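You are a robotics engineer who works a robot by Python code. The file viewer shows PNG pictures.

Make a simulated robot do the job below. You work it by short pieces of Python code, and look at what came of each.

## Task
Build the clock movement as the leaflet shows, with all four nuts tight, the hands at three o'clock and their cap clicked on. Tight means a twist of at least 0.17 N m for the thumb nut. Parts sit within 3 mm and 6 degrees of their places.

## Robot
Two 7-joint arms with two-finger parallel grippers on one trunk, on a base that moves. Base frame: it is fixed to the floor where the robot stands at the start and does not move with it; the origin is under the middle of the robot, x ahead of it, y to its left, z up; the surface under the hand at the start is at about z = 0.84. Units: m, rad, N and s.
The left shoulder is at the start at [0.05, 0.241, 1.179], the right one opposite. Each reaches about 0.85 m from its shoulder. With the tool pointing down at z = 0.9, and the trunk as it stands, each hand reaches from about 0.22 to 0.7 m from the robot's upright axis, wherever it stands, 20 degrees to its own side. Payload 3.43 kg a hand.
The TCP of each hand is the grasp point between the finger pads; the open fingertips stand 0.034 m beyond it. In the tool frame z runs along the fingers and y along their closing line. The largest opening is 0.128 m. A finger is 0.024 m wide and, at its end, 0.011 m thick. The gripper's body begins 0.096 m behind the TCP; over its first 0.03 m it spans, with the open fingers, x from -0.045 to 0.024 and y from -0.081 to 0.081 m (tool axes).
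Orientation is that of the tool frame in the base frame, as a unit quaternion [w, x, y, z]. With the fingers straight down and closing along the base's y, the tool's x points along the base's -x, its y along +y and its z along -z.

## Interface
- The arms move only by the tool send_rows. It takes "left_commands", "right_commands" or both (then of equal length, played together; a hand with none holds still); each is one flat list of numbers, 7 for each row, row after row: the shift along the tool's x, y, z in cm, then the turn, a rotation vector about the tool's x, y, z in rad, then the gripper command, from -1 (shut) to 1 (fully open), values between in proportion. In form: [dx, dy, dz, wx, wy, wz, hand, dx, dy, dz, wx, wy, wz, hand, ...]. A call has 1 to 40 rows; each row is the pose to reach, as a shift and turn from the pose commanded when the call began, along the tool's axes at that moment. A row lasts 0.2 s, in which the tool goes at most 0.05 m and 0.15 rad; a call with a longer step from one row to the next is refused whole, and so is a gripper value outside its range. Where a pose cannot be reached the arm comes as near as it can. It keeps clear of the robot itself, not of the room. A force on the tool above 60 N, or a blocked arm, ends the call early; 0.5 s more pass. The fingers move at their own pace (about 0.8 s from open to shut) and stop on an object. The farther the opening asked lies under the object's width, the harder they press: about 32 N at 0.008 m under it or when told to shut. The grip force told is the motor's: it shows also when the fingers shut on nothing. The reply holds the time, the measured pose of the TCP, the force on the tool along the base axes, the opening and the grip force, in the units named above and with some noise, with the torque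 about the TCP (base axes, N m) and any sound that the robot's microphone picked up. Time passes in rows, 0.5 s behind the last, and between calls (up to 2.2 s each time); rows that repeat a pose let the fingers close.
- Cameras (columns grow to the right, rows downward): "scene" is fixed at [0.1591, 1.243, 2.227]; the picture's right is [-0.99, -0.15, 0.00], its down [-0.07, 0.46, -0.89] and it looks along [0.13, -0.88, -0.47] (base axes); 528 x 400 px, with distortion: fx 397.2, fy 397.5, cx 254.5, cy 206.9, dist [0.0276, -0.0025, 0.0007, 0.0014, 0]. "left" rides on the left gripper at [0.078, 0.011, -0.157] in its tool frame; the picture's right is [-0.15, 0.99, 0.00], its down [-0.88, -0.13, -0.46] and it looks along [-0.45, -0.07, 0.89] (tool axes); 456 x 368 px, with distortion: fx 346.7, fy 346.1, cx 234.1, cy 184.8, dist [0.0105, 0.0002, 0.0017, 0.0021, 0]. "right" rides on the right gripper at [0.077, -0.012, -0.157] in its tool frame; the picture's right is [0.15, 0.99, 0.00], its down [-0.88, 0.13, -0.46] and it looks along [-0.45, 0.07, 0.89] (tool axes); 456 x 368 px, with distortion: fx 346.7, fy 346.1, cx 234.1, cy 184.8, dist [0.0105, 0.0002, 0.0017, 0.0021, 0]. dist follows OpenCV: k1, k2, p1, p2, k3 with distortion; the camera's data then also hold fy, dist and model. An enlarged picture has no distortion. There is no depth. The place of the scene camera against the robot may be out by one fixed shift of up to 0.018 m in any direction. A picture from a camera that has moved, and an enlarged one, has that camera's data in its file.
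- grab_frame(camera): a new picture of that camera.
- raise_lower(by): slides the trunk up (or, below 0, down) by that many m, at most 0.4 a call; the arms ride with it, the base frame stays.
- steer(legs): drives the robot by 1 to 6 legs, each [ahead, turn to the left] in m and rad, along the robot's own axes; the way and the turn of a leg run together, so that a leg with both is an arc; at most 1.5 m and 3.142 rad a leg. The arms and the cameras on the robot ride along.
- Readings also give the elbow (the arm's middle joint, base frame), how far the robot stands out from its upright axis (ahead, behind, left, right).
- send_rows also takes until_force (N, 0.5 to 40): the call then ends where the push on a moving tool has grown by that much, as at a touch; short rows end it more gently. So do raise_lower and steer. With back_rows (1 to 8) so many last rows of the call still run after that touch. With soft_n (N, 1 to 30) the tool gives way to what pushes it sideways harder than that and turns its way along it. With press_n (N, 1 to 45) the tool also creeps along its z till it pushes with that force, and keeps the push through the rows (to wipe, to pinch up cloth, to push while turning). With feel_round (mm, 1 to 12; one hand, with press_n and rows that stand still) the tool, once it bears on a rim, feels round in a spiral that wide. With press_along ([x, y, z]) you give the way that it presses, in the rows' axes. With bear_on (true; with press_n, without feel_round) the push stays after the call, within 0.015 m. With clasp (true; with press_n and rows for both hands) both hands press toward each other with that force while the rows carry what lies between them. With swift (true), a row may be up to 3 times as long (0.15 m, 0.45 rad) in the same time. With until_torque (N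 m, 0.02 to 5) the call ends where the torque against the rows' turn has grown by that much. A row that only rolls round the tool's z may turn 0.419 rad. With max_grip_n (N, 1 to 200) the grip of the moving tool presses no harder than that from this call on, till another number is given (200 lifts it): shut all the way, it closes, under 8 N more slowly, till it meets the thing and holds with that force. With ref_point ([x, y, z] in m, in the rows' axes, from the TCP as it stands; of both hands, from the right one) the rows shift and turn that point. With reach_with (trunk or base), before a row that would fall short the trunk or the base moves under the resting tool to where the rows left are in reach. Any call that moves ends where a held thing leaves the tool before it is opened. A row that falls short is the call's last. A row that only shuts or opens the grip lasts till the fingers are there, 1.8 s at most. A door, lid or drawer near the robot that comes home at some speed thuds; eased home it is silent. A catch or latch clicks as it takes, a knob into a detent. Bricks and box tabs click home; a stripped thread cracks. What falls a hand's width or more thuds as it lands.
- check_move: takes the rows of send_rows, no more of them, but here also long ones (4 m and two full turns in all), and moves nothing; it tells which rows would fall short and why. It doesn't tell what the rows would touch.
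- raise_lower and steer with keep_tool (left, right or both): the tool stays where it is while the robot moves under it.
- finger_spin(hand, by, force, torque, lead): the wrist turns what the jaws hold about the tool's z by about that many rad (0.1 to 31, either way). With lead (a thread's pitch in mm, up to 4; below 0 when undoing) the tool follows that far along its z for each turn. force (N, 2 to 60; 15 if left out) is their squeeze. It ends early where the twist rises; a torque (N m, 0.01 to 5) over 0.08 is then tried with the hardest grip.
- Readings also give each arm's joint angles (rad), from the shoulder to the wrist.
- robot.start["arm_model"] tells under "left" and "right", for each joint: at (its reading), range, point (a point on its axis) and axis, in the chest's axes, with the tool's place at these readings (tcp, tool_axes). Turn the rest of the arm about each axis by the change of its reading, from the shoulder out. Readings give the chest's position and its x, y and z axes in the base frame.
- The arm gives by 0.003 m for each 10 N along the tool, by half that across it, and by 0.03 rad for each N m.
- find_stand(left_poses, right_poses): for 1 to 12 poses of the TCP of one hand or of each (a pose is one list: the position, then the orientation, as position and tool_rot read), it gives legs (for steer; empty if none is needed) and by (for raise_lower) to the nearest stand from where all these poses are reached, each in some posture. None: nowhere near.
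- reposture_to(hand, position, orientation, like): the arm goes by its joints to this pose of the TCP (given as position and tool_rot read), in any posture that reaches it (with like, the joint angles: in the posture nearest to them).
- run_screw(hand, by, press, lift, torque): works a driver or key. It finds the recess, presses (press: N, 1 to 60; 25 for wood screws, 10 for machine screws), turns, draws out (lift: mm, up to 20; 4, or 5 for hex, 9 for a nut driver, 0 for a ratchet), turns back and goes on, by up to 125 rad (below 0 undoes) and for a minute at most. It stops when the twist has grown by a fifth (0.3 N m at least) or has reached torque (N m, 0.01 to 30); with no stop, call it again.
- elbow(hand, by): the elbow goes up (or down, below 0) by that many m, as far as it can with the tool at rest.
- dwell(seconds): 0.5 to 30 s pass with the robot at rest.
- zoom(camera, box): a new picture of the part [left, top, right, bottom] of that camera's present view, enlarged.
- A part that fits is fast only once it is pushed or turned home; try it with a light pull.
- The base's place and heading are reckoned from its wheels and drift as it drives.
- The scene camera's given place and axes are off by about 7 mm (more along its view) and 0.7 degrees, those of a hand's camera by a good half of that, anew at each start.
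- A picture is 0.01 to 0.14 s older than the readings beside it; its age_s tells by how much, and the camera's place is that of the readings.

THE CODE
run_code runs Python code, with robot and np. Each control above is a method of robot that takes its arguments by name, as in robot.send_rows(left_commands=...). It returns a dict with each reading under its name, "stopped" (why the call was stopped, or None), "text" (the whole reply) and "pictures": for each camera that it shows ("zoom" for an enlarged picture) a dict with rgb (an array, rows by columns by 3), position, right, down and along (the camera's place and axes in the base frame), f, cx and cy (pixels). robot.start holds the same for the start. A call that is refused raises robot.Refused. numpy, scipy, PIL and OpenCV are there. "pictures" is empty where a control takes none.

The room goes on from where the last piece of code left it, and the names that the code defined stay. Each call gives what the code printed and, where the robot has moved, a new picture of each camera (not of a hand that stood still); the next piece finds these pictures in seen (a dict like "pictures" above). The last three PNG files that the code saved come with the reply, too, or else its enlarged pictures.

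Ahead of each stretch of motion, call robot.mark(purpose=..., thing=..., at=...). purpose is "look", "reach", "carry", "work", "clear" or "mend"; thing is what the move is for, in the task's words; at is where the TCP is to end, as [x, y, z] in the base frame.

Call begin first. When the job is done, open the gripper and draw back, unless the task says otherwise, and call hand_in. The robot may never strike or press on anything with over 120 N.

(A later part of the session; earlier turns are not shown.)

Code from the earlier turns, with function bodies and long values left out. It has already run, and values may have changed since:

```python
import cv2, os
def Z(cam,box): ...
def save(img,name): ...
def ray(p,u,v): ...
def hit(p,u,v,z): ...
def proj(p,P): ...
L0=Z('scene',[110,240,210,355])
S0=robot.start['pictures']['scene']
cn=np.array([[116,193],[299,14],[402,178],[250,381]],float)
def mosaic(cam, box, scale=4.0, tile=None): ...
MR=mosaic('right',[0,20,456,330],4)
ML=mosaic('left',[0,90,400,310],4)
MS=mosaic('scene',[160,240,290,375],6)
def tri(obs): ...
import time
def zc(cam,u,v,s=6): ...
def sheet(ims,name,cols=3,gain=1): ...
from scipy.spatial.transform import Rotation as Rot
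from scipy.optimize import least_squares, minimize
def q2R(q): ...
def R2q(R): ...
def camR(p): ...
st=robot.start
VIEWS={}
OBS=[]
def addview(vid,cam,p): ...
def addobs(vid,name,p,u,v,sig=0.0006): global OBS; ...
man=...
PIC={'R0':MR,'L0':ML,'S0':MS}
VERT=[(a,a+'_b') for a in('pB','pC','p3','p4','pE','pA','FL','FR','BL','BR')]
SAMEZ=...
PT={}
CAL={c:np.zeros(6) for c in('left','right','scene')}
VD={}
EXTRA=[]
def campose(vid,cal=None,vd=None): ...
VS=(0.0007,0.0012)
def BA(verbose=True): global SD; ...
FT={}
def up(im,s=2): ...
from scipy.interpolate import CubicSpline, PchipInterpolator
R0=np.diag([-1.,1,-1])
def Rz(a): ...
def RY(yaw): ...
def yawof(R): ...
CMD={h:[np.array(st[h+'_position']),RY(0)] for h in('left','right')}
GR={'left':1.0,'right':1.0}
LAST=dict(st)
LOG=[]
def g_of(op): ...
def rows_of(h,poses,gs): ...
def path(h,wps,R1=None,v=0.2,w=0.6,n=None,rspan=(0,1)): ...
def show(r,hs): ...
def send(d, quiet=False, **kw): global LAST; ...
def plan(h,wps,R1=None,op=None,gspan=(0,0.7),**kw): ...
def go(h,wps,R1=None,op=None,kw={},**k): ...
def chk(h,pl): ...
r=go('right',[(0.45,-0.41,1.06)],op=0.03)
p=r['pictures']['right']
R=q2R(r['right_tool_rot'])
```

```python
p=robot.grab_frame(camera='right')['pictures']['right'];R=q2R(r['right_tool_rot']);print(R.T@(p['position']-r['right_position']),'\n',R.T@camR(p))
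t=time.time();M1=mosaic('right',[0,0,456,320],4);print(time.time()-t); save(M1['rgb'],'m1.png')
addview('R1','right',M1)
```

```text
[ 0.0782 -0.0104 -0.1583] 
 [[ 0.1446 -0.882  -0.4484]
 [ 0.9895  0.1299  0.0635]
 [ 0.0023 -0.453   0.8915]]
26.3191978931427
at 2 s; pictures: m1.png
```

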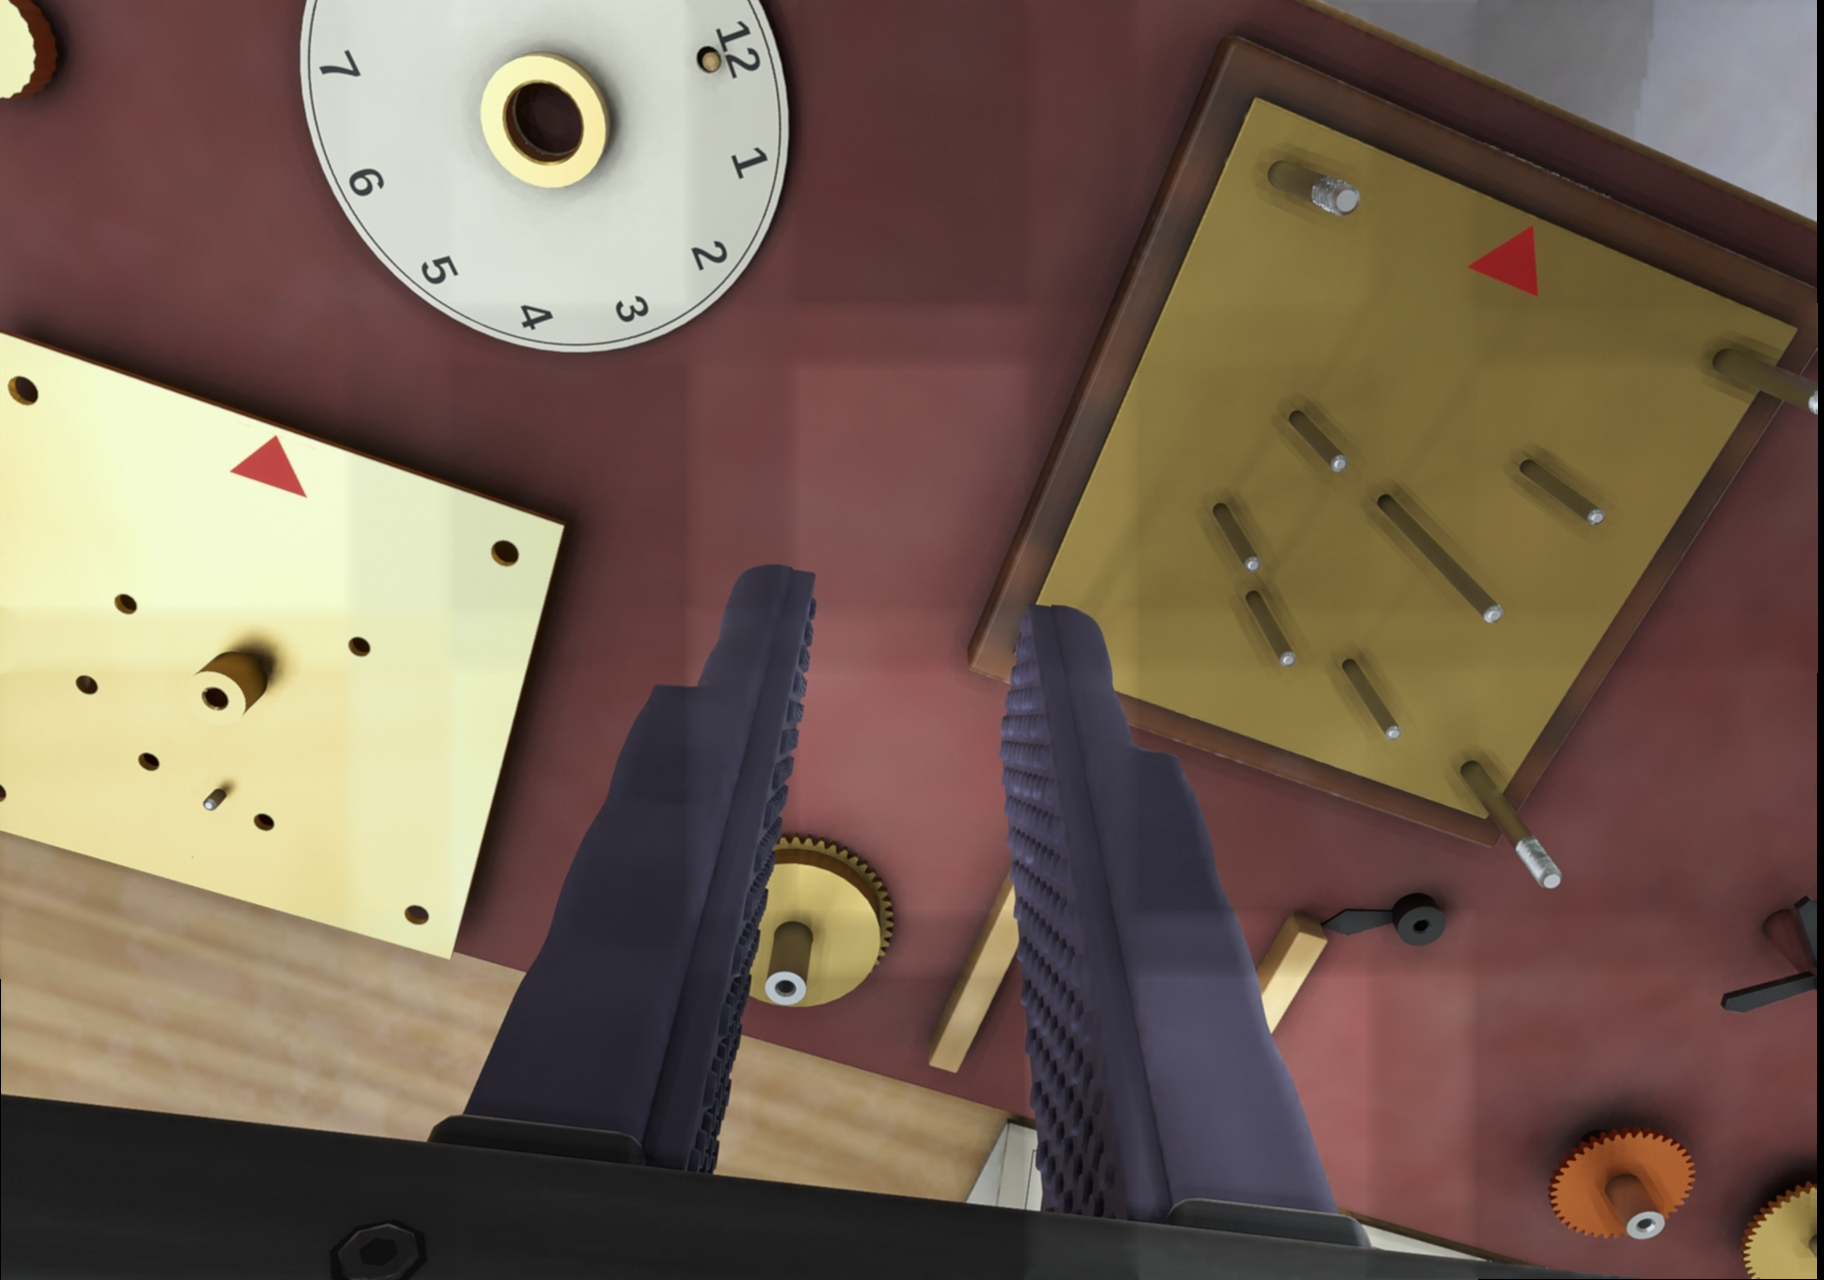

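```python
def tp(p,vid):
    C,R=campose(vid); q=dict(p); q.update(position=C,right=R[:,0],down=R[:,1],along=R[:,2]); return q
def fit_circle(p,P,r,search=0.0015,rtol=0.2,pol=0,fixr=False,arc=None):
    # p: pic (true pose), P approx centre; returns centre (3D on plane z), radius, rms, edge points
    im=p['rgb'].astype(np.float32); P=np.array(P,float)
    px=np.linalg.norm(P-p['position'])/p['f']; stp=px*0.5
    half=r*(1+rtol)+search+6*px; n=int(half/stp)
    g=np.arange(-n,n+1)*stp; X,Y=np.meshgrid(g,g)
    uv=proj(p,np.stack([P[0]+X,P[1]+Y,np.full_like(X,P[2])],-1)).astype(np.float32)
    pt=cv2.remap(im,uv[...,0],uv[...,1],cv2.INTER_CUBIC,borderMode=cv2.BORDER_REPLICATE)
    pt=cv2.GaussianBlur(pt,(0,0),1.3)
    gx=np.gradient(pt,axis=1);gy=np.gradient(pt,axis=0)
    th=np.linspace(0,2*np.pi,72,endpoint=False) if arc is None else np.radians(np.linspace(arc[0],arc[1],72))
    c,s=np.cos(th),np.sin(th)
    def rad(cx,cy,rr):
        x=(cx[...,None]+rr[...,None]*c)/stp+n;y=(cy[...,None]+rr[...,None]*s)/stp+n
        sh=x.shape;x=x.reshape(-1,72).astype(np.float32);y=y.reshape(-1,72).astype(np.float32)
        a=cv2.remap(gx,x,y,cv2.INTER_LINEAR);b=cv2.remap(gy,x,y,cv2.INTER_LINEAR)
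        d=a*c[:,None]+b*s[:,None];t=-a*s[:,None]+b*c[:,None]
        if pol: v=np.maximum(-pol*d.mean(-1)*1.7-np.abs(t.mean(-1))*1.7,0)
        else: v=np.maximum(np.linalg.norm(d,axis=-1)-np.linalg.norm(t,axis=-1),0)
        return v.reshape(sh)
    sg=np.linspace(-search,search,min(2*int(search/(px*0.8))+1,101));CX,CY=np.meshgrid(sg,sg)
    best=(-1,)
    for rr in ([r] if fixr else np.linspace(r*(1-rtol),r*(1+rtol),max(3,min(21,int(2*r*rtol/px)+1)))):
        sc=np.sqrt(rad(CX,CY,np.full_like(CX,rr))).mean(-1); k=np.unravel_index(sc.argmax(),sc.shape)
        if sc[k]>best[0]: best=(sc[k],CX[k],CY[k],rr)
    _,cx,cy,rr=best
    for it in range(2):
        dr=np.linspace(-2.5,2.5,41)*px
        V=rad(np.full(41,cx),np.full(41,cy),rr+dr); k=V.argmax(0); wv=V.max(0); ok=(k>0)&(k<40)&(wv>0.15*np.median(wv))
        ex=cx+(rr+dr[k])*c;ey=cy+(rr+dr[k])*s
        if ok.sum()<12: return None
        f=lambda x:(np.hypot(ex[ok]-x[0],ey[ok]-x[1])-(r if fixr else x[2]))/px
        so=least_squares(f,[cx,cy,rr],loss='cauchy',f_scale=0.5,x_scale=px);cx,cy,rr=so.x
    inl=np.abs(f(so.x))<0.8
    return dict(P=P+[cx,cy,0],r=r if fixr else rr,q=inl.sum()/72,score=best[0])
def crop_overlay(p,P,rs,size=150,span=None):
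    u,v=proj(p,P); px=np.linalg.norm(np.array(P)-p['position'])/p['f']; hw=max(max(rs)*1.5,0.004)/px if span is None else span/px
    s=size/(2*hw); M=np.float32([[s,0,size/2-u*s],[0,s,size/2-v*s]])
    im=cv2.warpAffine(p['rgb'],M,(size,size),flags=cv2.INTER_CUBIC)
    for rr in rs:
        th=np.linspace(0,2*np.pi,24,endpoint=False);q=proj(p,np.array(P)+np.stack([rr*np.cos(th),rr*np.sin(th),0*th],-1))@M[:,:2].T+M[:,2]
        for a in q: cv2.circle(im,(int(a[0]*16),int(a[1]*16)),16,(0,255,0),-1,cv2.LINE_AA,4)
    return im
RAD={}
for n in('pB','pC','p3','p4','pE','pA','tppin'):RAD[n]=(0.001,1)
for n in('FL','FR','BL','BR'):RAD[n]=(0.002,1)
for n in('anchor','blue','silver','copper','gold','barrel'):RAD[n]=(0.005,0)
for n in('sp1','sp2','sp3','sp4'):RAD[n]=(0.0068,1)
for n in('nutM','nutR1','nutR2','nutL'):RAD[n]=(0.0038,-1)
RAD.update(dial=(0.013,0),hour=(0.007,0),min=(0.007,0),cap=(0.004,0),tpC=(0.003,-1))
for n in('tpA','tpB','tp3','tp4','tpE'):RAD[n]=(0.0028,-1)
for n in('tpBL','tpFL','tpFR','tpBR'):RAD[n]=(0.0036,-1)
def measure(vid,p,d,search=0.0012,name='fit.png',sig=0.0003,rtol=0.2):
    # d: name->(u,v) or None
    q=tp(p,vid); ims=[]
    for n,uv in d.items():
        P=PT[n] if uv is None else hit(q,uv[0],uv[1],PT[n][2] if n in PT else 0.861)
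        f=fit_circle(q,P,RAD[n][0],search=search,pol=RAD[n][1],rtol=rtol)
        if f is None: print(n,'failed');continue
        u,v=proj(q,f['P']); 
        if f['q']>0.45: addobs(vid,n,p,u,v,sig)
        im=crop_overlay(q,f['P'],[f['r']]);cv2.putText(im,'%s %.2f q%.1f'%(n,f['r']*1e3,f['q']),(2,12),0,0.42,(0,255,255) if f['q']>0.45 else (255,0,0),1);ims.append(im)
    if name: sheet(ims,name,cols=10)
    return ims
PIC['R1']=M1
ims=measure('R0',MR,{n:d['R0'] for n,d in man.items() if 'R0' in d and n in RAD}|{'tpFL':(535,698)},name=None)
ims+=measure('L0',ML,{n:d['L0'] for n,d in man.items() if 'L0' in d and n in RAD},name=None)
ims+=measure('R1',M1,dict(pB=(1595,517),pC=(1493,614),p3=(1339,463),p4=(1252,564),pE=(1287,659),pA=(1393,733),FR=(1346,200),BL=(1551,880),barrel=(786,988),dial=(544,120),hour=(1421,926),copper=(1645,1225),tpC=(215,698),tppin=(209,804),tpA=(264,821),tpB=(359,646),tpE=(149,761),tp4=(87,684),tp3=(125,603),tpBL=(416,914),tpFL=(505,552),tpFR=(23,390)),name=None)
sheet(ims,'fit.png',cols=10)
```

```text
at 2 s; pictures: fit.png
```

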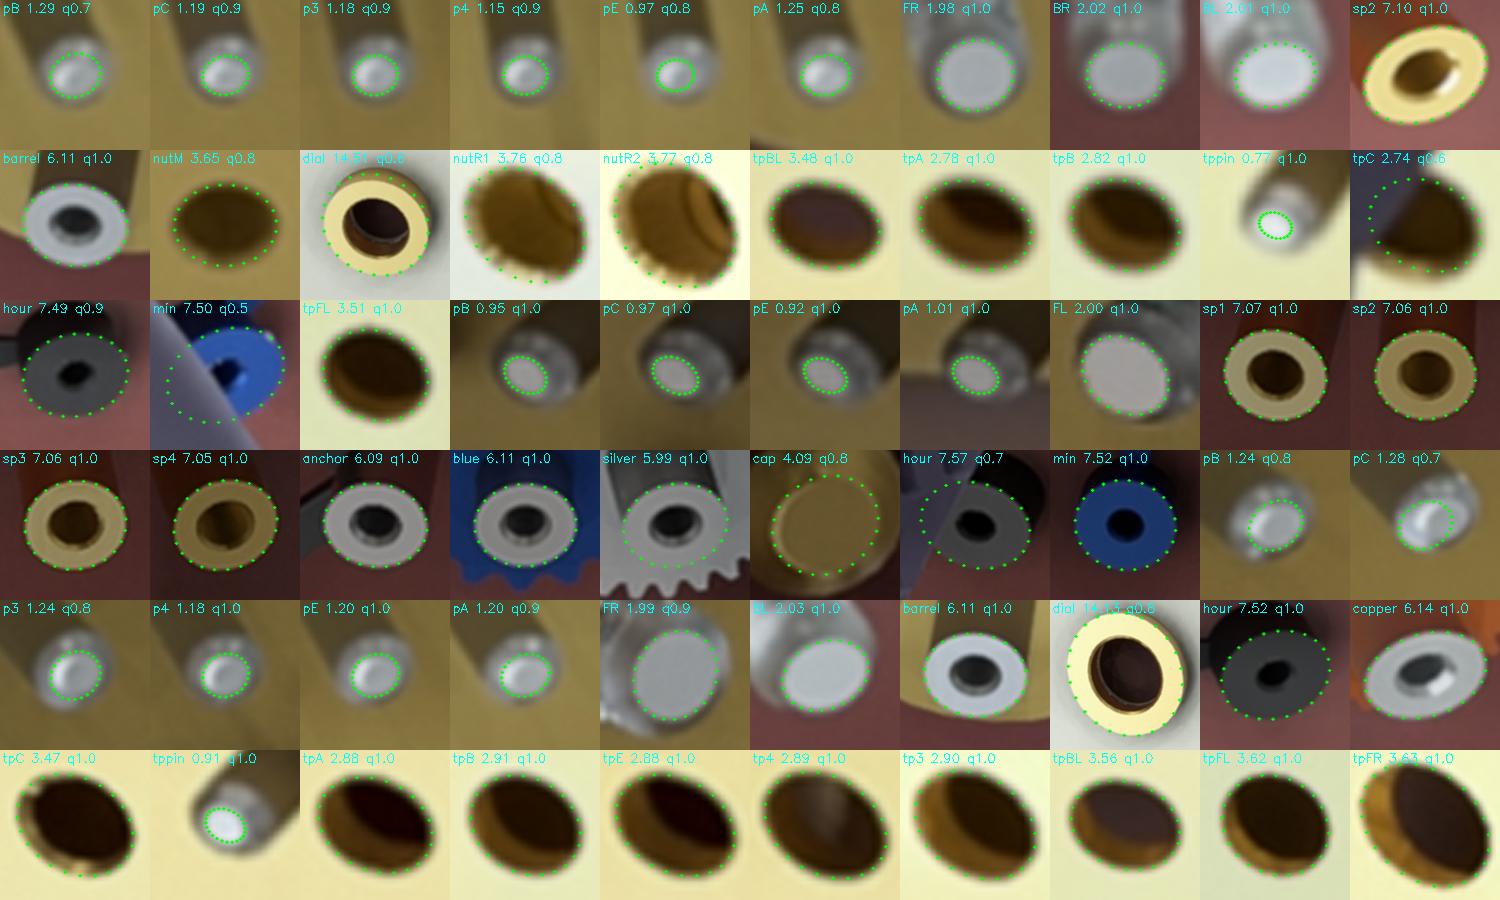

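```python
def rmobs(vid,n):
    global OBS
    OBS=[o for o in OBS if not(o[0]==vid and o[1]==n)]
rmobs('R0','tpC');rmobs('R0','min')
RAD['dial']=(0.0085,-1);RAD['tpC']=(0.0035,-1)
for n in('anchor','blue','silver','copper','gold','barrel'):RAD[n]=(0.006,0)
RAD['hour']=RAD['min']=(0.0075,0)
ims=measure('R0',MR,dict(dial=(565,424)),name=None)+measure('R1',M1,dict(dial=(544,120)),name=None)
for n,(u,v) in dict(tri_tip=(1533,226),tri_r=(1467,266),tri_l=(1538,297),cFR=(1255,98),cFL=(1797,328),cBL=(1487,818),pB_b=(1527,467),pC_b=(1385,502),p3_b=(1297,418),p4_b=(1220,511),pE_b=(1253,598),pA_b=(1349,665),FR_b=(1281,174),BL_b=(1470,770),FL_b=(1727,362)).items(): addobs('R1',n,M1,u,v,0.001)
SAMEZ[4].append('barrel')
SAMEZ.append(['tpA','tpB','tpE','tp4','tp3','tpBL','tpFL','tpFR'])
MOUNT={'left':[],'right':[]}
def addmount(h,p,r):
    R=q2R(r[h+'_tool_rot']);MOUNT[h].append(np.r_[R.T@(p['position']-np.array(r[h+'_position'])),Rot.from_matrix(R.T@camR(p)).as_rotvec()])
addmount('right',MR,st);addmount('left',ML,st);addmount('right',M1,r)
def mount(h,cal=None):
    m=np.mean(MOUNT[h],0);Rm=Rot.from_rotvec(m[3:]).as_matrix();c=CAL[h] if cal is None else cal
    return m[:3]+Rm@c[:3],Rm@Rot.from_rotvec(c[3:].copy()).as_matrix()
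FOBS=[]
def addf(h,p,u,v,sx,sy,op):
    d=np.linalg.solve(camR(p),ray(p,u,v));FOBS.append((h,d[:2]/d[2],np.array([sx,sy*op/2,0])))
for k,h,sy,(n,f) in(('ra','right',-1,((587,141),(589,591))),('rb','right',1,((334,153),(207,566))),('la','left',-1,((517,115),(641,530))),('lb','left',1,((184,113),(179,551)))):
    addf(h,FT[k],n[0]/2-.25,n[1]/2-.25,1,sy,0.128);addf(h,FT[k],f[0]/2-.25,f[1]/2-.25,-1,sy,0.128)
addf('right',M1,816,573,1,-1,0.03);addf('right',M1,1031,605,1,1,0.03);addf('right',M1,1001,745,-1,1,0.03)
PT['fing']=np.array([0.012,0,0.034]); 
def fres(P,cal,full=False):
    out=[];fg=P('fing');M={h:mount(h,cal[h]) for h in('left','right')}
    for h,xy,s in FOBS:
        X=np.array([s[0]*fg[0],s[1]+np.sign(s[1])*fg[1],fg[2]]);t,R=M[h];q=R.T@(X-t);out+=list((q[:2]/q[2]-xy)*q[2]/0.0003)
    return np.r_[out,(fg-[0.012,0,0.034])/[0.001,0.0005,0.0007]]
EXTRA[:]=[fres]
addview('dummy','scene',MS); PT['fing']=np.array([0.012,0,0.034])
OBS.append(('dummy','fing',0,0,1e6))
BA(); print(PT['fing'],fres(lambda n:PT[n],CAL).round(1))
for v in VD: print(v,(VD[v]*1e3).round(2))
for h in('left','right'): print(h,mount(h)[0])
for n in PT:
    if not n.endswith('_b') or n=='pC_b': print(n,PT[n],(SD[n]*1e3).round(1))
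sheet(ims,'fit.png',cols=10)
```

```text
cost 41.0 nobs 134 rms mm 85.87077516583788
left [-1.4 -3.4 -4.  -8.1  1.8 -0.7] +- [0.6 0.6 1.  2.2 2.3 1.5]
right [ 2.7 -5.2 -1.4  0.9  1.8 -3.9] +- [0.5 0.5 1.  1.8 2.  1.5]
scene [-4.5 12.6  0.3 -0.8 -3.7  1.5] +- [6.2 7.6 6.3 3.4 2.8 4. ]
big: [('R0', 'pC', [-0.5, -0.0])]
[0.0118 0.0007 0.034 ] [ 0.6  0.3  0.2 -0.6  0.3  0.5  0.1  0.4 -0.6  0.1 -0.  -0.8 -0.1 -0.8  0.6  1.1  0.1  0.2 -1.4 -0.6 -0.1 -0.2 -0.2  1.4  0. ]
R0 [-0.37 -0.2   0.09 -0.75 -1.02 -0.14]
L0 [ 0.68  0.02 -0.17 -0.07 -0.82  0.32]
S0 [ 0.01  0.02 -0.03  0.02 -0.04  0.04]
R1 [-0.27  0.16  0.11  0.41  1.29  0.54]
dummy [-0.  0. -0.  0.  0. -0.]
left [ 0.0818  0.0096 -0.1597]
right [ 0.0835 -0.0085 -0.1573]
BL [ 0.5287 -0.2386  0.9233] [0.9 0.6 1.4]
BR [ 0.5036 -0.3599  0.9233] [0.9 0.6 1.4]
FL [ 0.4074 -0.213   0.9233] [0.7 0.6 1.4]
FR [ 0.3821 -0.3346  0.9233] [0.7 0.5 1.4]
anchor [ 0.5755 -0.1128  0.885 ] [1.1 0.7 1.7]
barrel [ 0.62   -0.4254  0.885 ] [1.3 0.8 1.7]
blue [ 0.5928 -0.0297  0.885 ] [1.2 0.8 1.7]
cBL [ 0.5435 -0.2285  0.8641] [1.1 0.7 1.6]
cBR [ 0.5131 -0.3746  0.8641] [1.1 0.8 1.6]
cFL [ 0.3973 -0.1984  0.864 ] [0.8 0.6 1.6]
cFR [ 0.3673 -0.3446  0.8641] [0.7 0.6 1.6]
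cap [0.4644 0.1045 0.8576] [1.1 1.1 2.1]
copper [ 0.6725 -0.1384  0.885 ] [1.4 1.  1.7]
dial [ 0.397 -0.506  0.868] [0.8 0.8 1.6]
gold [ 0.6907 -0.0544  0.885 ] [1.9 1.9 1.7]
hour [ 0.5889 -0.2311  0.8548] [1.1 0.7 1.7]
min [ 0.4991 -0.0717  0.8574] [1.3 0.8 2.5]
min_tip [ 0.4592 -0.0585  0.8475] [1.  0.8 1.9]
nutL [0.7012 0.0521 0.8604] [2.  2.1 1.9]
nutM [ 0.6041 -0.3391  0.8604] [1.4 0.7 1.9]
nutR1 [ 0.3999 -0.6363  0.8604] [1.  1.4 1.9]
nutR2 [ 0.3299 -0.6141  0.8604] [0.8 1.3 1.9]
p3 [ 0.4377 -0.3154  0.9065] [0.8 0.5 1.5]
p4 [ 0.4643 -0.3288  0.9065] [0.8 0.5 1.5]
pA [ 0.5022 -0.2827  0.9065] [0.9 0.6 1.5]
pB [ 0.4409 -0.2529  0.9065] [0.8 0.5 1.5]
pC [ 0.4559 -0.2869  0.9435] [0.8 0.5 1.4]
pC_b [ 0.4557 -0.2868  0.8641] [0.8 0.6 1.6]
pE [ 0.4867 -0.3142  0.9065] [0.8 0.6 1.5]
silver [0.6099 0.0533 0.885 ] [1.4 1.  1.7]
sp1 [ 0.4919 -0.0995  0.8866] [1.  0.7 1.7]
sp2 [ 0.5037 -0.0427  0.8866] [1.  0.8 1.6]
sp3 [0.5154 0.014  0.8866] [1.1 0.9 1.7]
sp4 [0.5272 0.0708 0.8866] [1.1 1.  1.7]
tpA [ 0.6004 -0.5843  0.8623] [1.3 1.2 1.8]
tpB [ 0.539  -0.5545  0.8623] [1.1 1.1 1.8]
tpBL [ 0.6268 -0.5403  0.8623] [1.4 1.1 1.8]
tpC [ 0.5537 -0.5884  0.8762] [1.7 1.6 2.8]
tppin [ 0.5929 -0.5967  0.8687] [1.5 1.4 2.1]
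tri_l [ 0.3997 -0.2648  0.8641] [0.8 0.6 1.6]
tri_r [ 0.3954 -0.2842  0.8641] [0.8 0.6 1.6]
tri_tip [ 0.3842 -0.2717  0.8641] [0.8 0.6 1.6]
fing [0.0118 0.0007 0.034 ] [0.1 0.2 0.7]
tp3 [ 0.5358 -0.6171  0.8623] [1.1 1.3 1.8]
tp4 [ 0.5623 -0.6306  0.8623] [1.2 1.4 1.8]
tpE [ 0.5848 -0.6159  0.8623] [1.3 1.3 1.8]
tpFL [ 0.5054 -0.515   0.8623] [1.  0.9 1.8]
tpFR [ 0.4802 -0.6365  0.8623] [1.  1.4 1.8]
at 2 s; pictures: fit.png
```

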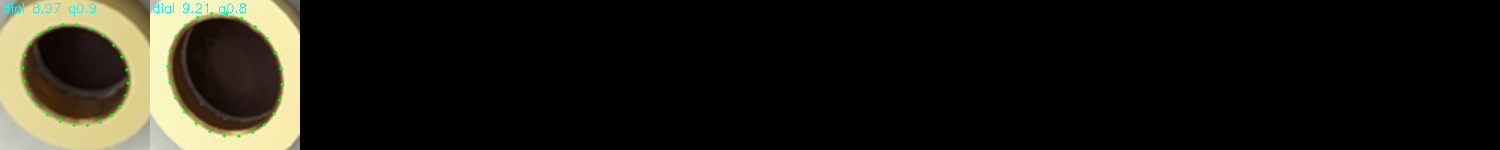

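```python
def pose(x,y,z,yaw): return [x,y,z]+[float(a) for a in R2q(RY(yaw))]
Lp=[pose(0.691,-0.054,0.906,-12),pose(0.6725,-0.138,0.906,-12),pose(0.701,0.052,0.885,-12),pose(0.4644,0.1045,0.885,-12),pose(0.456,-0.287,1.02,-40),pose(0.5036,-0.36,0.925,-50),pose(0.382,-0.335,0.925,-50),pose(0.672,-0.138,0.97,-12)]
Rp=[pose(0.62,-0.425,0.906,-12),pose(0.62,-0.425,0.97,-12),pose(0.554,-0.588,0.90,-12),pose(0.33,-0.614,0.885,-12),pose(0.456,-0.287,1.02,-12),pose(0.441,-0.253,0.92,-12),pose(0.529,-0.239,0.94,-12),pose(0.604,-0.339,0.885,-12)]
r_=robot.find_stand(left_poses=Lp,right_poses=Rp);print(r_['text'])
S1=mosaic('scene',[200,230,400,400],4);save(S1['rgb'],'s1.png')
q=tp(MR,'R0')
for uv in[(200,0),(900,265),(1490,490),(1817,597),(1790,492),(1495,305),(640,0)]: print(uv,hit(q,*uv,0.843))
q=tp(ML,'L0')
for uv in[(0,3),(700,40),(1495,100),(1340,720)]: print(uv,hit(q,*uv,0.843))
```

```text
legs: None
by: None
(200, 0) [ 0.284  -0.6277  0.843 ]
(900, 265) [ 0.3309 -0.4019  0.843 ]
(1490, 490) [ 0.3777 -0.1797  0.843 ]
(1817, 597) [ 0.3999 -0.0444  0.843 ]
(1790, 492) [ 0.362  -0.0722  0.843 ]
(1495, 305) [ 0.3135 -0.2     0.843 ]
(640, 0) [ 0.2634 -0.4928  0.843 ]
(0, 3) [ 0.3455 -0.3073  0.843 ]
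(700, 40) [ 0.3893 -0.0894  0.843 ]
(1495, 100) [0.4465 0.1652 0.843 ]
(1340, 720) [0.706  0.1118 0.843 ]
at 2 s; pictures: scene, s1.png
```

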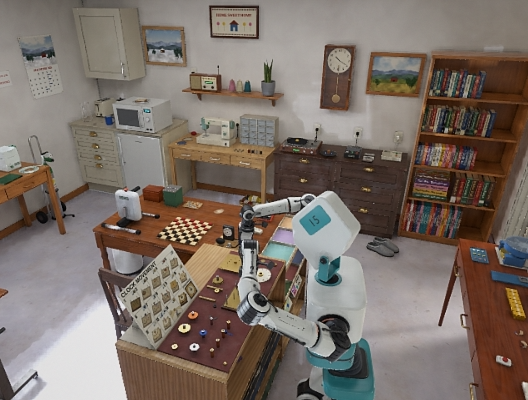

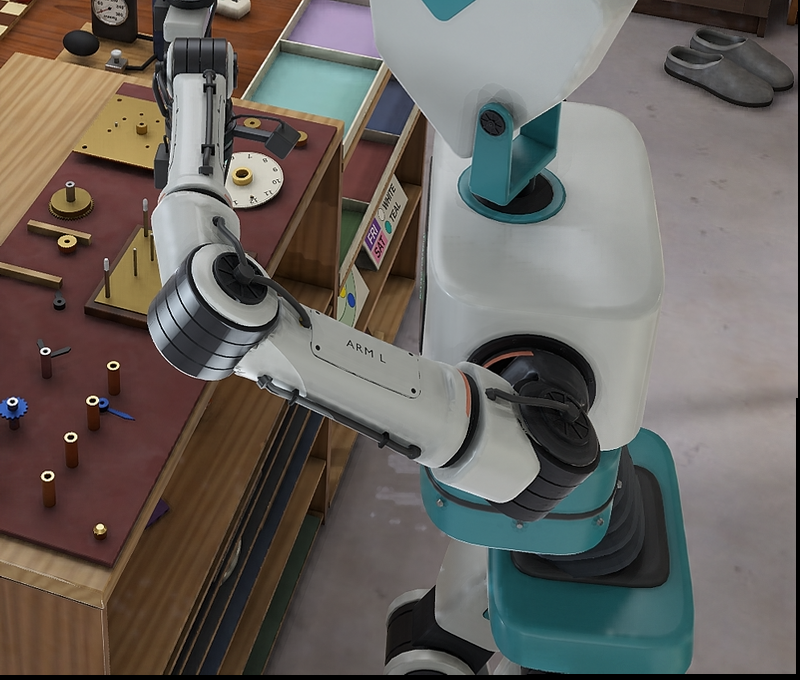

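```python
q=tp(S1,'S0')
for uv,z in[((385,665),0.1),((388,610),0.15),((410,590),0.2),((690,650),0.45),((490,640),0.45),((327,560),0.0),((420,480),0.8),((425,300),1.2)]: print(uv,hit(q,*uv,z))
for i,P_ in enumerate(Lp): print('L',i,robot.find_stand(left_poses=[P_])['text'].replace('\n',' '))
for i,P_ in enumerate(Rp): print('R',i,robot.find_stand(right_poses=[P_])['text'].replace('\n',' '))
print(robot.find_stand(left_poses=Lp)['text'],robot.find_stand(right_poses=Rp)['text'])
print(robot.find_stand(left_poses=Lp[:5],right_poses=Rp[:6])['text'])
AM=st['arm_model']
def FK(h,q,all=False):
    m=AM[h];T=np.eye(4);pts=[];axs=[]
    for i in range(7):
        a=np.array(m['axis'][i]);a=a/np.linalg.norm(a);p=np.array(m['point'][i])
        pts.append(T[:3,:3]@p+T[:3,3]);axs.append(T[:3,:3]@a)
        Ri=Rot.from_rotvec(a*(q[i]-m['at'][i])).as_matrix();Ti=np.eye(4);Ti[:3,:3]=Ri;Ti[:3,3]=p-Ri@p;T=T@Ti
    P=T[:3,:3]@np.array(m['tcp'])+T[:3,3];R=T[:3,:3]@np.array(m['tool_axes']).T
    return (P,R,np.array(pts),np.array(axs)) if all else (P,R)
print(FK('right',r['right_joint angles'])[0]+r['chest position'],r['right_position'])
for q4 in(0.035,0.2,0.4,0.6,0.8,1.0):
    qq=list(AM['right']['at']);qq[3]=q4;P,R,pts,_=FK('right',qq,True);print(q4,np.linalg.norm(pts[5]-pts[1]))
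```

```text
(385, 665) [ 0.1553 -0.347   0.1   ]
(388, 610) [ 0.1562 -0.4041  0.15  ]
(410, 590) [ 0.1257 -0.4039  0.2   ]
(690, 650) [-0.223  -0.1604  0.45  ]
(490, 640) [ 0.0266 -0.1383  0.45  ]
(327, 560) [ 0.2625 -0.6075  0.    ]
(420, 480) [ 0.1317 -0.0616  0.8   ]
(425, 300) [0.1438 0.093  1.2   ]
L 0 legs: [[0.0, -0.785], [0.1061, 0.0], [0.0, 0.262]] by: 0.0
L 1 legs: [[0.0, -1.107], [0.1677, 0.0], [0.0, 0.583]] by: 0.0
L 2 legs: [[0.075, 0.0], [0.0, -0.524]] by: 0.0
L 3 legs: [] by: 0.0
L 4 legs: [[0.0, -1.107], [0.1677, 0.0], [0.0, 0.845]] by: 0.0
L 5 legs: [[0.0, -1.107], [0.1677, 0.0], [0.0, 0.583]] by: 0.0
L 6 legs: [[0.0, -1.571], [0.225, 0.0], [0.0, 1.571]] by: 0.0
L 7 legs: [[0.0, -1.107], [0.1677, 0.0], [0.0, 0.583]] by: 0.0
R 0 legs: [[0.075, 0.0], [0.0, 0.262]] by: 0.0
R 1 legs: [[0.075, 0.0], [0.0, 0.262]] by: 0.0
R 2 legs: [[0.0, -1.107], [0.1677, 0.0], [0.0, 1.107]] by: 0.0
R 3 legs: [] by: 0.0
R 4 legs: [] by: 0.0
R 5 legs: [] by: 0.0
R 6 legs: [] by: 0.0
R 7 legs: [[0.0, -0.785], [0.1061, 0.0], [0.0, 0.785]] by: 0.0
legs: [[0.0, -1.107], [0.1677, 0.0], [0.0, 0.583]]
by: 0.0 legs: [[0.0, -0.785], [0.1061, 0.0], [0.0, 1.047]]
by: 0.0
legs: None
by: None
[ 0.45   -0.4103  1.0592] [0.4498, -0.4104, 1.0593]
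0.035 0.6106197072845725
0.2 0.6109626073240779
0.4 0.6058098041517648
0.6 0.5946056363912241
0.8 0.5774621502355641
1.0 0.5545508026862469
at 2 s; pictures: scene
```

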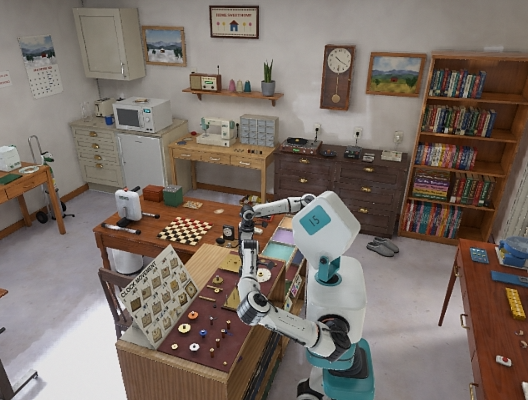

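```python
def legs_end(legs):
    x=y=a=0
    for d,t in legs:
        if abs(t)<1e-9: x+=d*np.cos(a);y+=d*np.sin(a)
        else: x+=d/t*(np.sin(a+t)-np.sin(a));y+=-d/t*(np.cos(a+t)-np.cos(a))
        a+=t
    return x,y,np.degrees(a)
TH=np.radians(-11.8);U=np.array([np.cos(TH),np.sin(TH),0]);V=np.array([-np.sin(TH),np.cos(TH),0])
for u in(0.66,0.70,0.74,0.78,0.82,0.9,1.0):
    a=u*U+0.07*V;b=u*U-0.41*V
    r_=robot.find_stand(left_poses=[pose(a[0],a[1],0.92,-12)],right_poses=[pose(b[0],b[1],0.92,-12)])
    e=legs_end(r_['legs']) if r_['legs'] is not None else None
    print(u,e,None if e is None else (e[0]*U[0]+e[1]*U[1]))
S2=mosaic('scene',[280,330,390,400],6);save(np.clip(S2['rgb']*1.6,0,255).astype(np.uint8),'s1.png')
```

```text
0.66 (np.float64(0.07502002612684922), np.float64(-0.1499842847765287), np.float64(-15.01149423242757)) 0.10410585115473714
0.7 (np.float64(0.07502002612684922), np.float64(-0.1499842847765287), np.float64(-15.01149423242757)) 0.10410585115473714
0.74 None None
0.78 None None
0.82 None None
0.9 None None
1.0 None None
at 2 s; pictures: scene, s1.png
```

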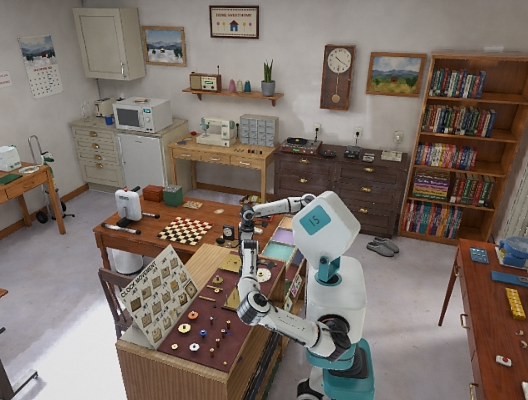

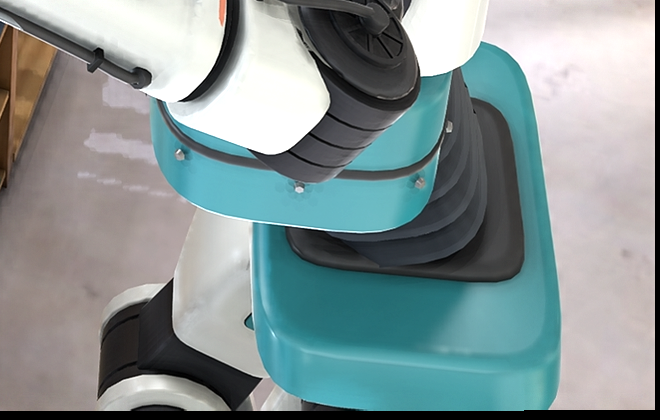

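```python
def uv_(n): return PT[n]@U,PT[n]@V
SU,SV=0.10,-0.15
def emu(n,z,yawt,dz=0): u,v=uv_(n); return np.array([u-SU,v-SV,z+dz]),RY(yawt)
def IK(h,P,R,q0,chest=np.array([0,0,1.1784])):
    rg=np.array(AM[h]['range']);mid=rg.mean(1);half=(rg[:,1]-rg[:,0])/2
    def f(q):
        p,Rr=FK(h,q);return np.r_[(p+chest-P)*100,Rot.from_matrix(Rr@R.T).as_rotvec()*30,0.05*((q-mid)/half)**3]
    s=least_squares(f,np.clip(q0,rg[:,0]+.01,rg[:,1]-.01),bounds=(rg[:,0],rg[:,1]));return s.x,np.linalg.norm(s.fun[:6])*10
qa=np.array(r['right_joint angles']);qb=np.array([2.0,0.6,1.57,1.5,-2.0,-1.6,-1.2])
for n,z in(('barrel',.906),('pB',.925),('tpC',.90),('pC',1.0),('nutR2',.885),('nutR1',.885),('dial',.89),('nutM',.885),('BL',.94),('BR',.94),('FR',.94),('hour',.88)):
    for q0 in(qa,qb):
        q,e=IK('right',*emu(n,z,0),q0);print(n,q.round(2),round(e,1),(FK('right',q,True)[2][3]+[0,0,1.178]).round(2),end=' | ')
    print()
ql=np.array(st['left_joint angles'])
for n,z in(('gold',.906),('copper',.906),('pC',1.0),('p4',.925),('BR',.925),('FR',.925),('FL',.925),('sp1',.905),('sp4',.905),('nutL',.885),('cap',.885),('min',.88)):
    q,e=IK('left',*emu(n,z,0),ql);print(n,q.round(2),round(e,1),(FK('left',q,True)[2][3]+[0,0,1.178]).round(2))
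```

```text
barrel [-1.15  2.57  0.9   1.56 -1.2   1.   -2.35] 91.3 [ 0.3  -0.4   1.28] | barrel [ 1.85 -0.4   2.57  0.83 -2.41 -1.22 -0.12] 18.9 [ 0.33 -0.13  1.24] | 
pB [-1.15  2.57  1.13  2.12 -1.38  1.05 -1.71] 91.7 [ 0.3  -0.39  1.28] | pB [ 1.51 -0.4   2.57  0.03 -2.45 -1.82  0.4 ] 182.1 [ 0.34 -0.13  1.14] | 
tpC [-1.15  2.57  0.64  1.28 -0.97  1.06 -2.76] 6.1 [ 0.3  -0.4   1.27] | tpC [ 1.82 -0.38  2.16  1.25 -1.97 -1.19 -0.72] 0.0 [ 0.34 -0.14  1.24] | 
pC [-1.15  2.57  1.31  1.99 -1.27  1.29 -1.79] 58.5 [ 0.3  -0.39  1.28] | pC [ 1.69 -0.4   2.57  0.03 -2.44 -1.97  0.4 ] 165.6 [ 0.34 -0.13  1.2 ] | 
nutR2 [-0.55  1.96  0.16  2.11 -1.48  1.04 -2.49] 0.0 [ 0.13 -0.53  1.27] | nutR2 [ 2.18 -0.24  2.43  2.11 -1.88 -0.74 -1.47] 0.0 [ 0.31 -0.18  1.34] | 
nutR1 [-0.84  2.14  0.39  1.83 -1.29  0.99 -2.63] 0.0 [ 0.19 -0.5   1.28] | nutR1 [ 2.03 -0.28  2.33  1.83 -1.94 -0.91 -1.24] 0.0 [ 0.33 -0.17  1.3 ] | 
dial [-0.94  2.33  0.59  2.07 -1.39  0.96 -2.16] 0.0 [ 0.24 -0.46  1.29] | dial [ 2.21 -0.4   2.57  2.   -1.95 -0.84 -1.14] 38.9 [ 0.29 -0.13  1.34] | 
nutM [-1.15  2.57  0.93  1.74 -1.28  0.92 -2.15] 126.4 [ 0.3  -0.4   1.28] | nutM [ 1.58 -0.4   2.57  0.27 -2.54 -1.46  0.25] 51.2 [ 0.34 -0.13  1.16] | 
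BL [-1.15  2.57  1.14  1.95 -1.32  1.03 -1.87] 131.2 [ 0.3  -0.39  1.28] | BL [ 1.57 -0.4   2.57  0.03 -2.43 -1.74  0.39] 119.5 [ 0.34 -0.13  1.16] | 
BR [-1.15  2.57  1.07  1.84 -1.29  1.15 -2.01] 43.6 [ 0.3  -0.4   1.28] | BR [ 1.95 -0.4   2.57  0.98 -2.32 -1.41 -0.24] 124.4 [ 0.33 -0.13  1.27] | 
FR [-1.15  2.57  1.13  2.18 -1.39  1.19 -1.64] 12.4 [ 0.3  -0.39  1.28] | FR [ 2.36 -0.4   2.57  2.15 -1.92 -1.09 -1.24] 174.9 [ 0.27 -0.13  1.37] | 
hour [-1.15  2.57  1.    1.9  -1.35  0.85 -1.96] 180.9 [ 0.3  -0.4   1.28] | hour [ 1.46 -0.4   2.57  0.03 -2.48 -1.54  0.37] 79.4 [ 0.34 -0.13  1.13] | 
gold [ 1.53  0.54 -1.62  1.12  1.57 -1.49  0.58] 0.0 [0.33 0.38 1.17]
copper [ 1.53  0.36 -1.63  1.07  1.57 -1.49  0.71] 0.0 [0.35 0.33 1.17]
pC [ 1.84  0.12 -1.69  1.59  1.83 -1.48  1.45] 0.0 [0.35 0.26 1.26]
p4 [ 1.63 -0.02 -1.69  1.42  1.65 -1.46  1.43] 0.0 [0.36 0.22 1.19]
BR [ 1.58 -0.14 -1.65  1.12  1.62 -1.5   1.25] 0.0 [0.35 0.18 1.18]
FR [ 1.66 -0.08 -1.7   1.62  1.65 -1.43  1.69] 0.0 [0.36 0.2  1.2 ]
FL [ 1.71  0.32 -1.76  2.    1.63 -1.39  1.66] 0.0 [0.35 0.32 1.21]
sp1 [ 1.6   0.72 -1.73  2.    1.53 -1.44  1.27] 0.0 [0.3  0.43 1.18]
sp4 [ 1.46  1.21 -1.56  2.    1.49 -1.5   0.79] 0.0 [0.18 0.52 1.16]
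nutL [ 1.46  0.74 -1.56  1.12  1.53 -1.47  0.38] 0.0 [0.29 0.44 1.15]
cap [ 1.13  1.43 -1.32  2.22  1.41 -1.46  0.79] 0.0 [0.11 0.55 1.16]
min [ 1.5   0.81 -1.7   2.    1.45 -1.43  1.2 ] 0.0 [0.28 0.45 1.16]
at 2 s; pictures: none, as the robot has not moved
```

```python
S3=mosaic('scene',[200,190,320,290],6);save(S3['rgb'],'s1.png')
q=tp(S3,'S0')
qb=np.array([1.6,0.4,-1.6,1.3,-1.5,1.5,-2.3])
for n,z in(('barrel',.906),('barrel',1.0),('pB',.925),('tpC',.90),('pC',1.0),('nutR2',.885),('nutR1',.885),('dial',.89),('nutM',.885),('BL',.94),('BR',.94),('FR',.94),('FL',.94),('hour',.88)):
    qq,e=IK('right',*emu(n,z,0),qb);print(n,qq.round(2),round(e,1),(FK('right',qq,True)[2][3]+[0,0,1.178]).round(2))
qq,e=IK('right',*emu('barrel',1.0,0),qb)
for t in np.linspace(0,1,9):
    P,R,pts,_=FK('right',qa+(qq-qa)*t,True);P=P+[0,0,1.178];print((P[0]+SU)*U+(P[1]+SV)*V+[0,0,P[2]],R[:,2],pts[3]+[0,0,1.178])
q=tp(S0,'S0')
for uv,zs in(((246,224),(0.9,0.95,1.0,1.05)),((229,243),(0.7,0.75,0.8,0.85)),((166,244),(1.0,1.05,1.1))): print(uv,[hit(q,*uv,z) for z in zs])
q=tp(L0,'S0');print([hit(q,*cn[i],0.842) for i in(2,3)])
```

```text
barrel [ 1.57  0.3  -1.71  1.   -1.49  1.45 -2.45] 0.0 [ 0.35 -0.31  1.18]
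barrel [ 1.76  0.29 -1.75  0.99 -1.36  1.57 -2.47] 0.0 [ 0.35 -0.31  1.23]
pB [ 1.73  0.25 -1.79  1.81 -1.47  1.36 -1.61] 0.0 [ 0.35 -0.3   1.22]
tpC [ 1.56  0.75 -1.69  1.24 -1.54  1.45 -2.65] 0.0 [ 0.29 -0.44  1.17]
pC [ 1.9   0.35 -1.77  1.79 -1.28  1.43 -1.75] 0.0 [ 0.33 -0.33  1.27]
nutR2 [ 1.13  1.46 -1.31  2.11 -1.7   1.45 -2.49] 0.0 [ 0.1  -0.55  1.16]
nutR1 [ 1.4   1.27 -1.55  1.83 -1.66  1.45 -2.58] 0.0 [ 0.16 -0.53  1.16]
dial [ 1.51  1.07 -1.68  2.07 -1.67  1.44 -2.14] 0.0 [ 0.22 -0.5   1.17]
nutM [ 1.54  0.18 -1.72  1.07 -1.52  1.42 -2.25] 0.0 [ 0.36 -0.28  1.17]
BL [ 1.71  0.1  -1.76  1.39 -1.41  1.43 -1.88] 0.0 [ 0.36 -0.25  1.22]
BR [ 1.72  0.47 -1.78  1.67 -1.45  1.42 -1.97] 0.0 [ 0.33 -0.36  1.22]
FR [ 1.77  0.58 -1.79  2.15 -1.49  1.39 -1.59] 0.0 [ 0.32 -0.39  1.23]
FL [ 1.78  0.15 -1.77  1.87 -1.42  1.35 -1.47] 0.0 [ 0.35 -0.27  1.24]
hour [ 1.52 -0.06 -1.71  0.98 -1.54  1.43 -2.1 ] 0.0 [ 0.36 -0.2   1.16]
[ 0.4234 -0.6605  1.0587] [ 0.0007 -0.0002 -1.    ] [ 0.1619 -0.4947  1.3183]
[ 0.3732 -0.7449  1.0467] [ 0.073   0.1121 -0.991 ] [ 0.0998 -0.5307  1.2787]
[ 0.3434 -0.7721  0.9928] [ 0.1189  0.277  -0.9535] [ 0.0698 -0.5491  1.2136]
[ 0.3574 -0.7449  0.9265] [ 0.1191  0.4531 -0.8835] [ 0.0806 -0.5483  1.1435]
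[ 0.4091 -0.6766  0.88  ] [ 0.054   0.5858 -0.8087] [ 0.1286 -0.5287  1.0906]
[ 0.4742 -0.5887  0.8688] [-0.0611  0.6228 -0.78  ] [ 0.1994 -0.4919  1.0717]
[ 0.532  -0.5056  0.8887] [-0.1612  0.5316 -0.8315] [ 0.2724 -0.4409  1.0935]
[ 0.5784 -0.4482  0.9312] [-0.1579  0.3119 -0.9369] [ 0.3268 -0.3797  1.1514]
[ 0.62   -0.4254  0.9996] [ 0.  0. -1.] [ 0.3477 -0.3122  1.2312]
(246, 224) [array([ 0.556 , -0.9729,  0.9   ]), array([ 0.5411, -0.8885,  0.95  ]), array([ 0.5261, -0.804 ,  1.    ]), array([ 0.5112, -0.7196,  1.05  ])]
(229, 243) [array([ 0.6895, -1.0346,  0.7   ]), array([ 0.6722, -0.9593,  0.75  ]), array([ 0.6548, -0.8839,  0.8   ]), array([ 0.6374, -0.8086,  0.85  ])]
(166, 244) [array([ 0.9313, -0.5226,  1.    ]), array([ 0.8996, -0.4497,  1.05  ]), array([ 0.868 , -0.3769,  1.1   ])]
[array([ 0.6986, -0.3429,  0.842 ]), array([0.7835, 0.0672, 0.842 ])]
at 2 s; pictures: s1.png
```

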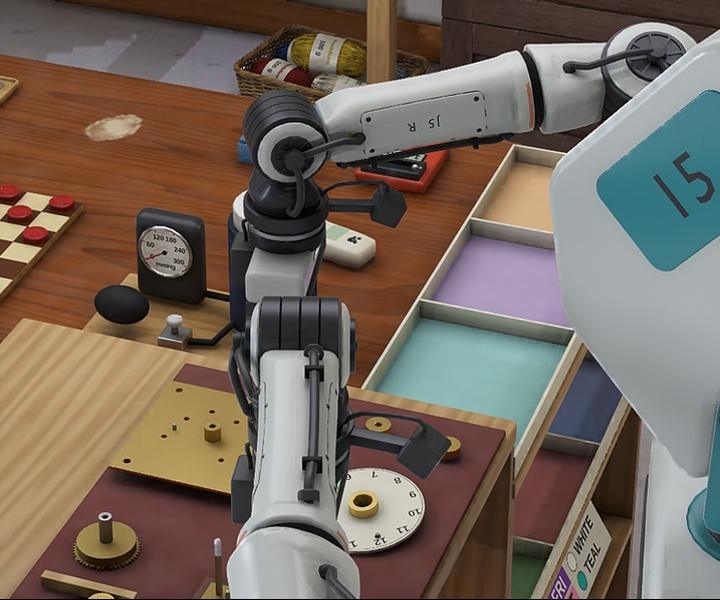

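```python
S=SU*U+SV*V;a=np.arctan2(S[1],S[0]);d=np.hypot(S[0],S[1]);print(S,np.degrees(a),d)
robot.mark(purpose='reach',thing='barrel (stand before the clock base)',at=[0.62,-0.425,0.906])
r=robot.steer(legs=[[0.0,float(a)],[float(d),0.0],[0.0,float(TH-a)]])
print(r['text'])
```

```text
[ 0.0672 -0.1673  0.    ] -68.10993247402023 0.18027756377319948
clock: 8.7
left_position: [0.4212, -0.268, 1.1306]
left_tool_rot: [0.0, 0.118, 0.993, 0.0]
left_force: [-0.2, -0.3, -1.1]
left_ft_torque: [0.02, -0.01, -0.02]
left_opening: 0.128
left_grasp_force: 0.1
left_joint angles: [2.103, 0.206, -1.576, 1.625, 2.098, -1.644, 1.436]
left_elbow: [0.4351, 0.0313, 1.3341]
right_position: [0.4008, -0.6779, 1.061]
right_tool_rot: [0.0, 0.118, 0.993, 0.0]
right_force: [0.0, 0.3, 0.0]
right_ft_torque: [-0.03, -0.04, -0.02]
right_opening: 0.03
right_grasp_force: 0.1
right_joint angles: [-0.579, 2.15, 0.567, 1.621, -1.098, 1.463, -2.798]
right_elbow: [0.1045, -0.6912, 1.3212]
trunk travel left (down, up): [-0.35, 0.051]
robot x, y, heading: [0.059, -0.1773, -0.235]
stands out: [0.494, 0.28, 0.335, 0.565]
chest position: [0.0605, -0.1728, 1.1789]
chest axes: [[0.9722, -0.2343, 0.0002], [0.2343, 0.9722, 0.0004], [-0.0003, -0.0004, 1.0]]
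at 9 s; pictures: scene, right, left
```

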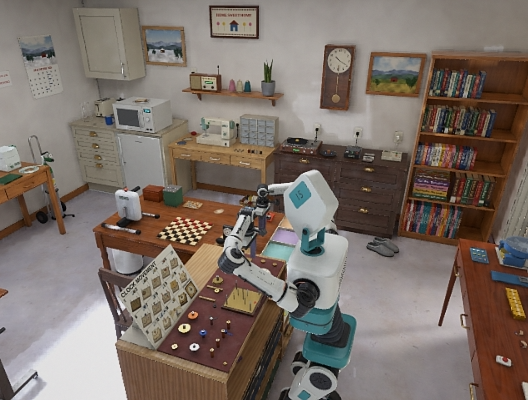

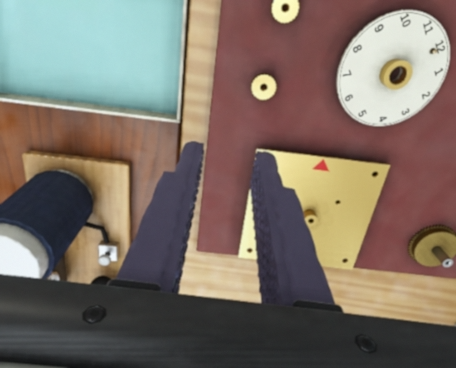

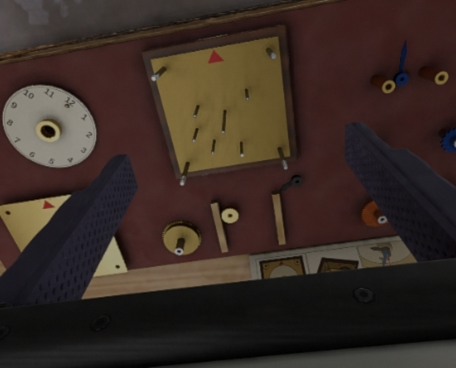

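```python
LAST=r
for h in('left','right'): CMD[h]=[np.array(r[h+'_position']),RY(-13.55)]
M2=mosaic('right',[200,0,456,300],4);addview('R2','right',M2);addmount('right',M2,r)
N2=mosaic('left',[0,20,456,290],4);addview('L2','left',N2);addmount('left',N2,r)
PIC['R2']=M2;PIC['L2']=N2
def overlay(vid,p,name,gain=1,names=None):
    q=tp(p,vid);im=np.clip(p['rgb']*float(gain),0,255).astype(np.uint8)
    for n in (names or PT):
        if n=='fing' or n.endswith('_b'):continue
        u,v=proj(q,PT[n])
        if 0<u<im.shape[1] and 0<v<im.shape[0]:
            cv2.circle(im,(int(round(u)),int(round(v))),2,(0,255,0),-1);cv2.putText(im,n,(int(u)+6,int(v)-6),0,0.45,(0,255,255),1)
    save(im,name)
overlay('R2',M2,'m2.png');overlay('L2',N2,'n2.png',1.4)
```

```text
at 9 s; pictures: m2.png, n2.png
```

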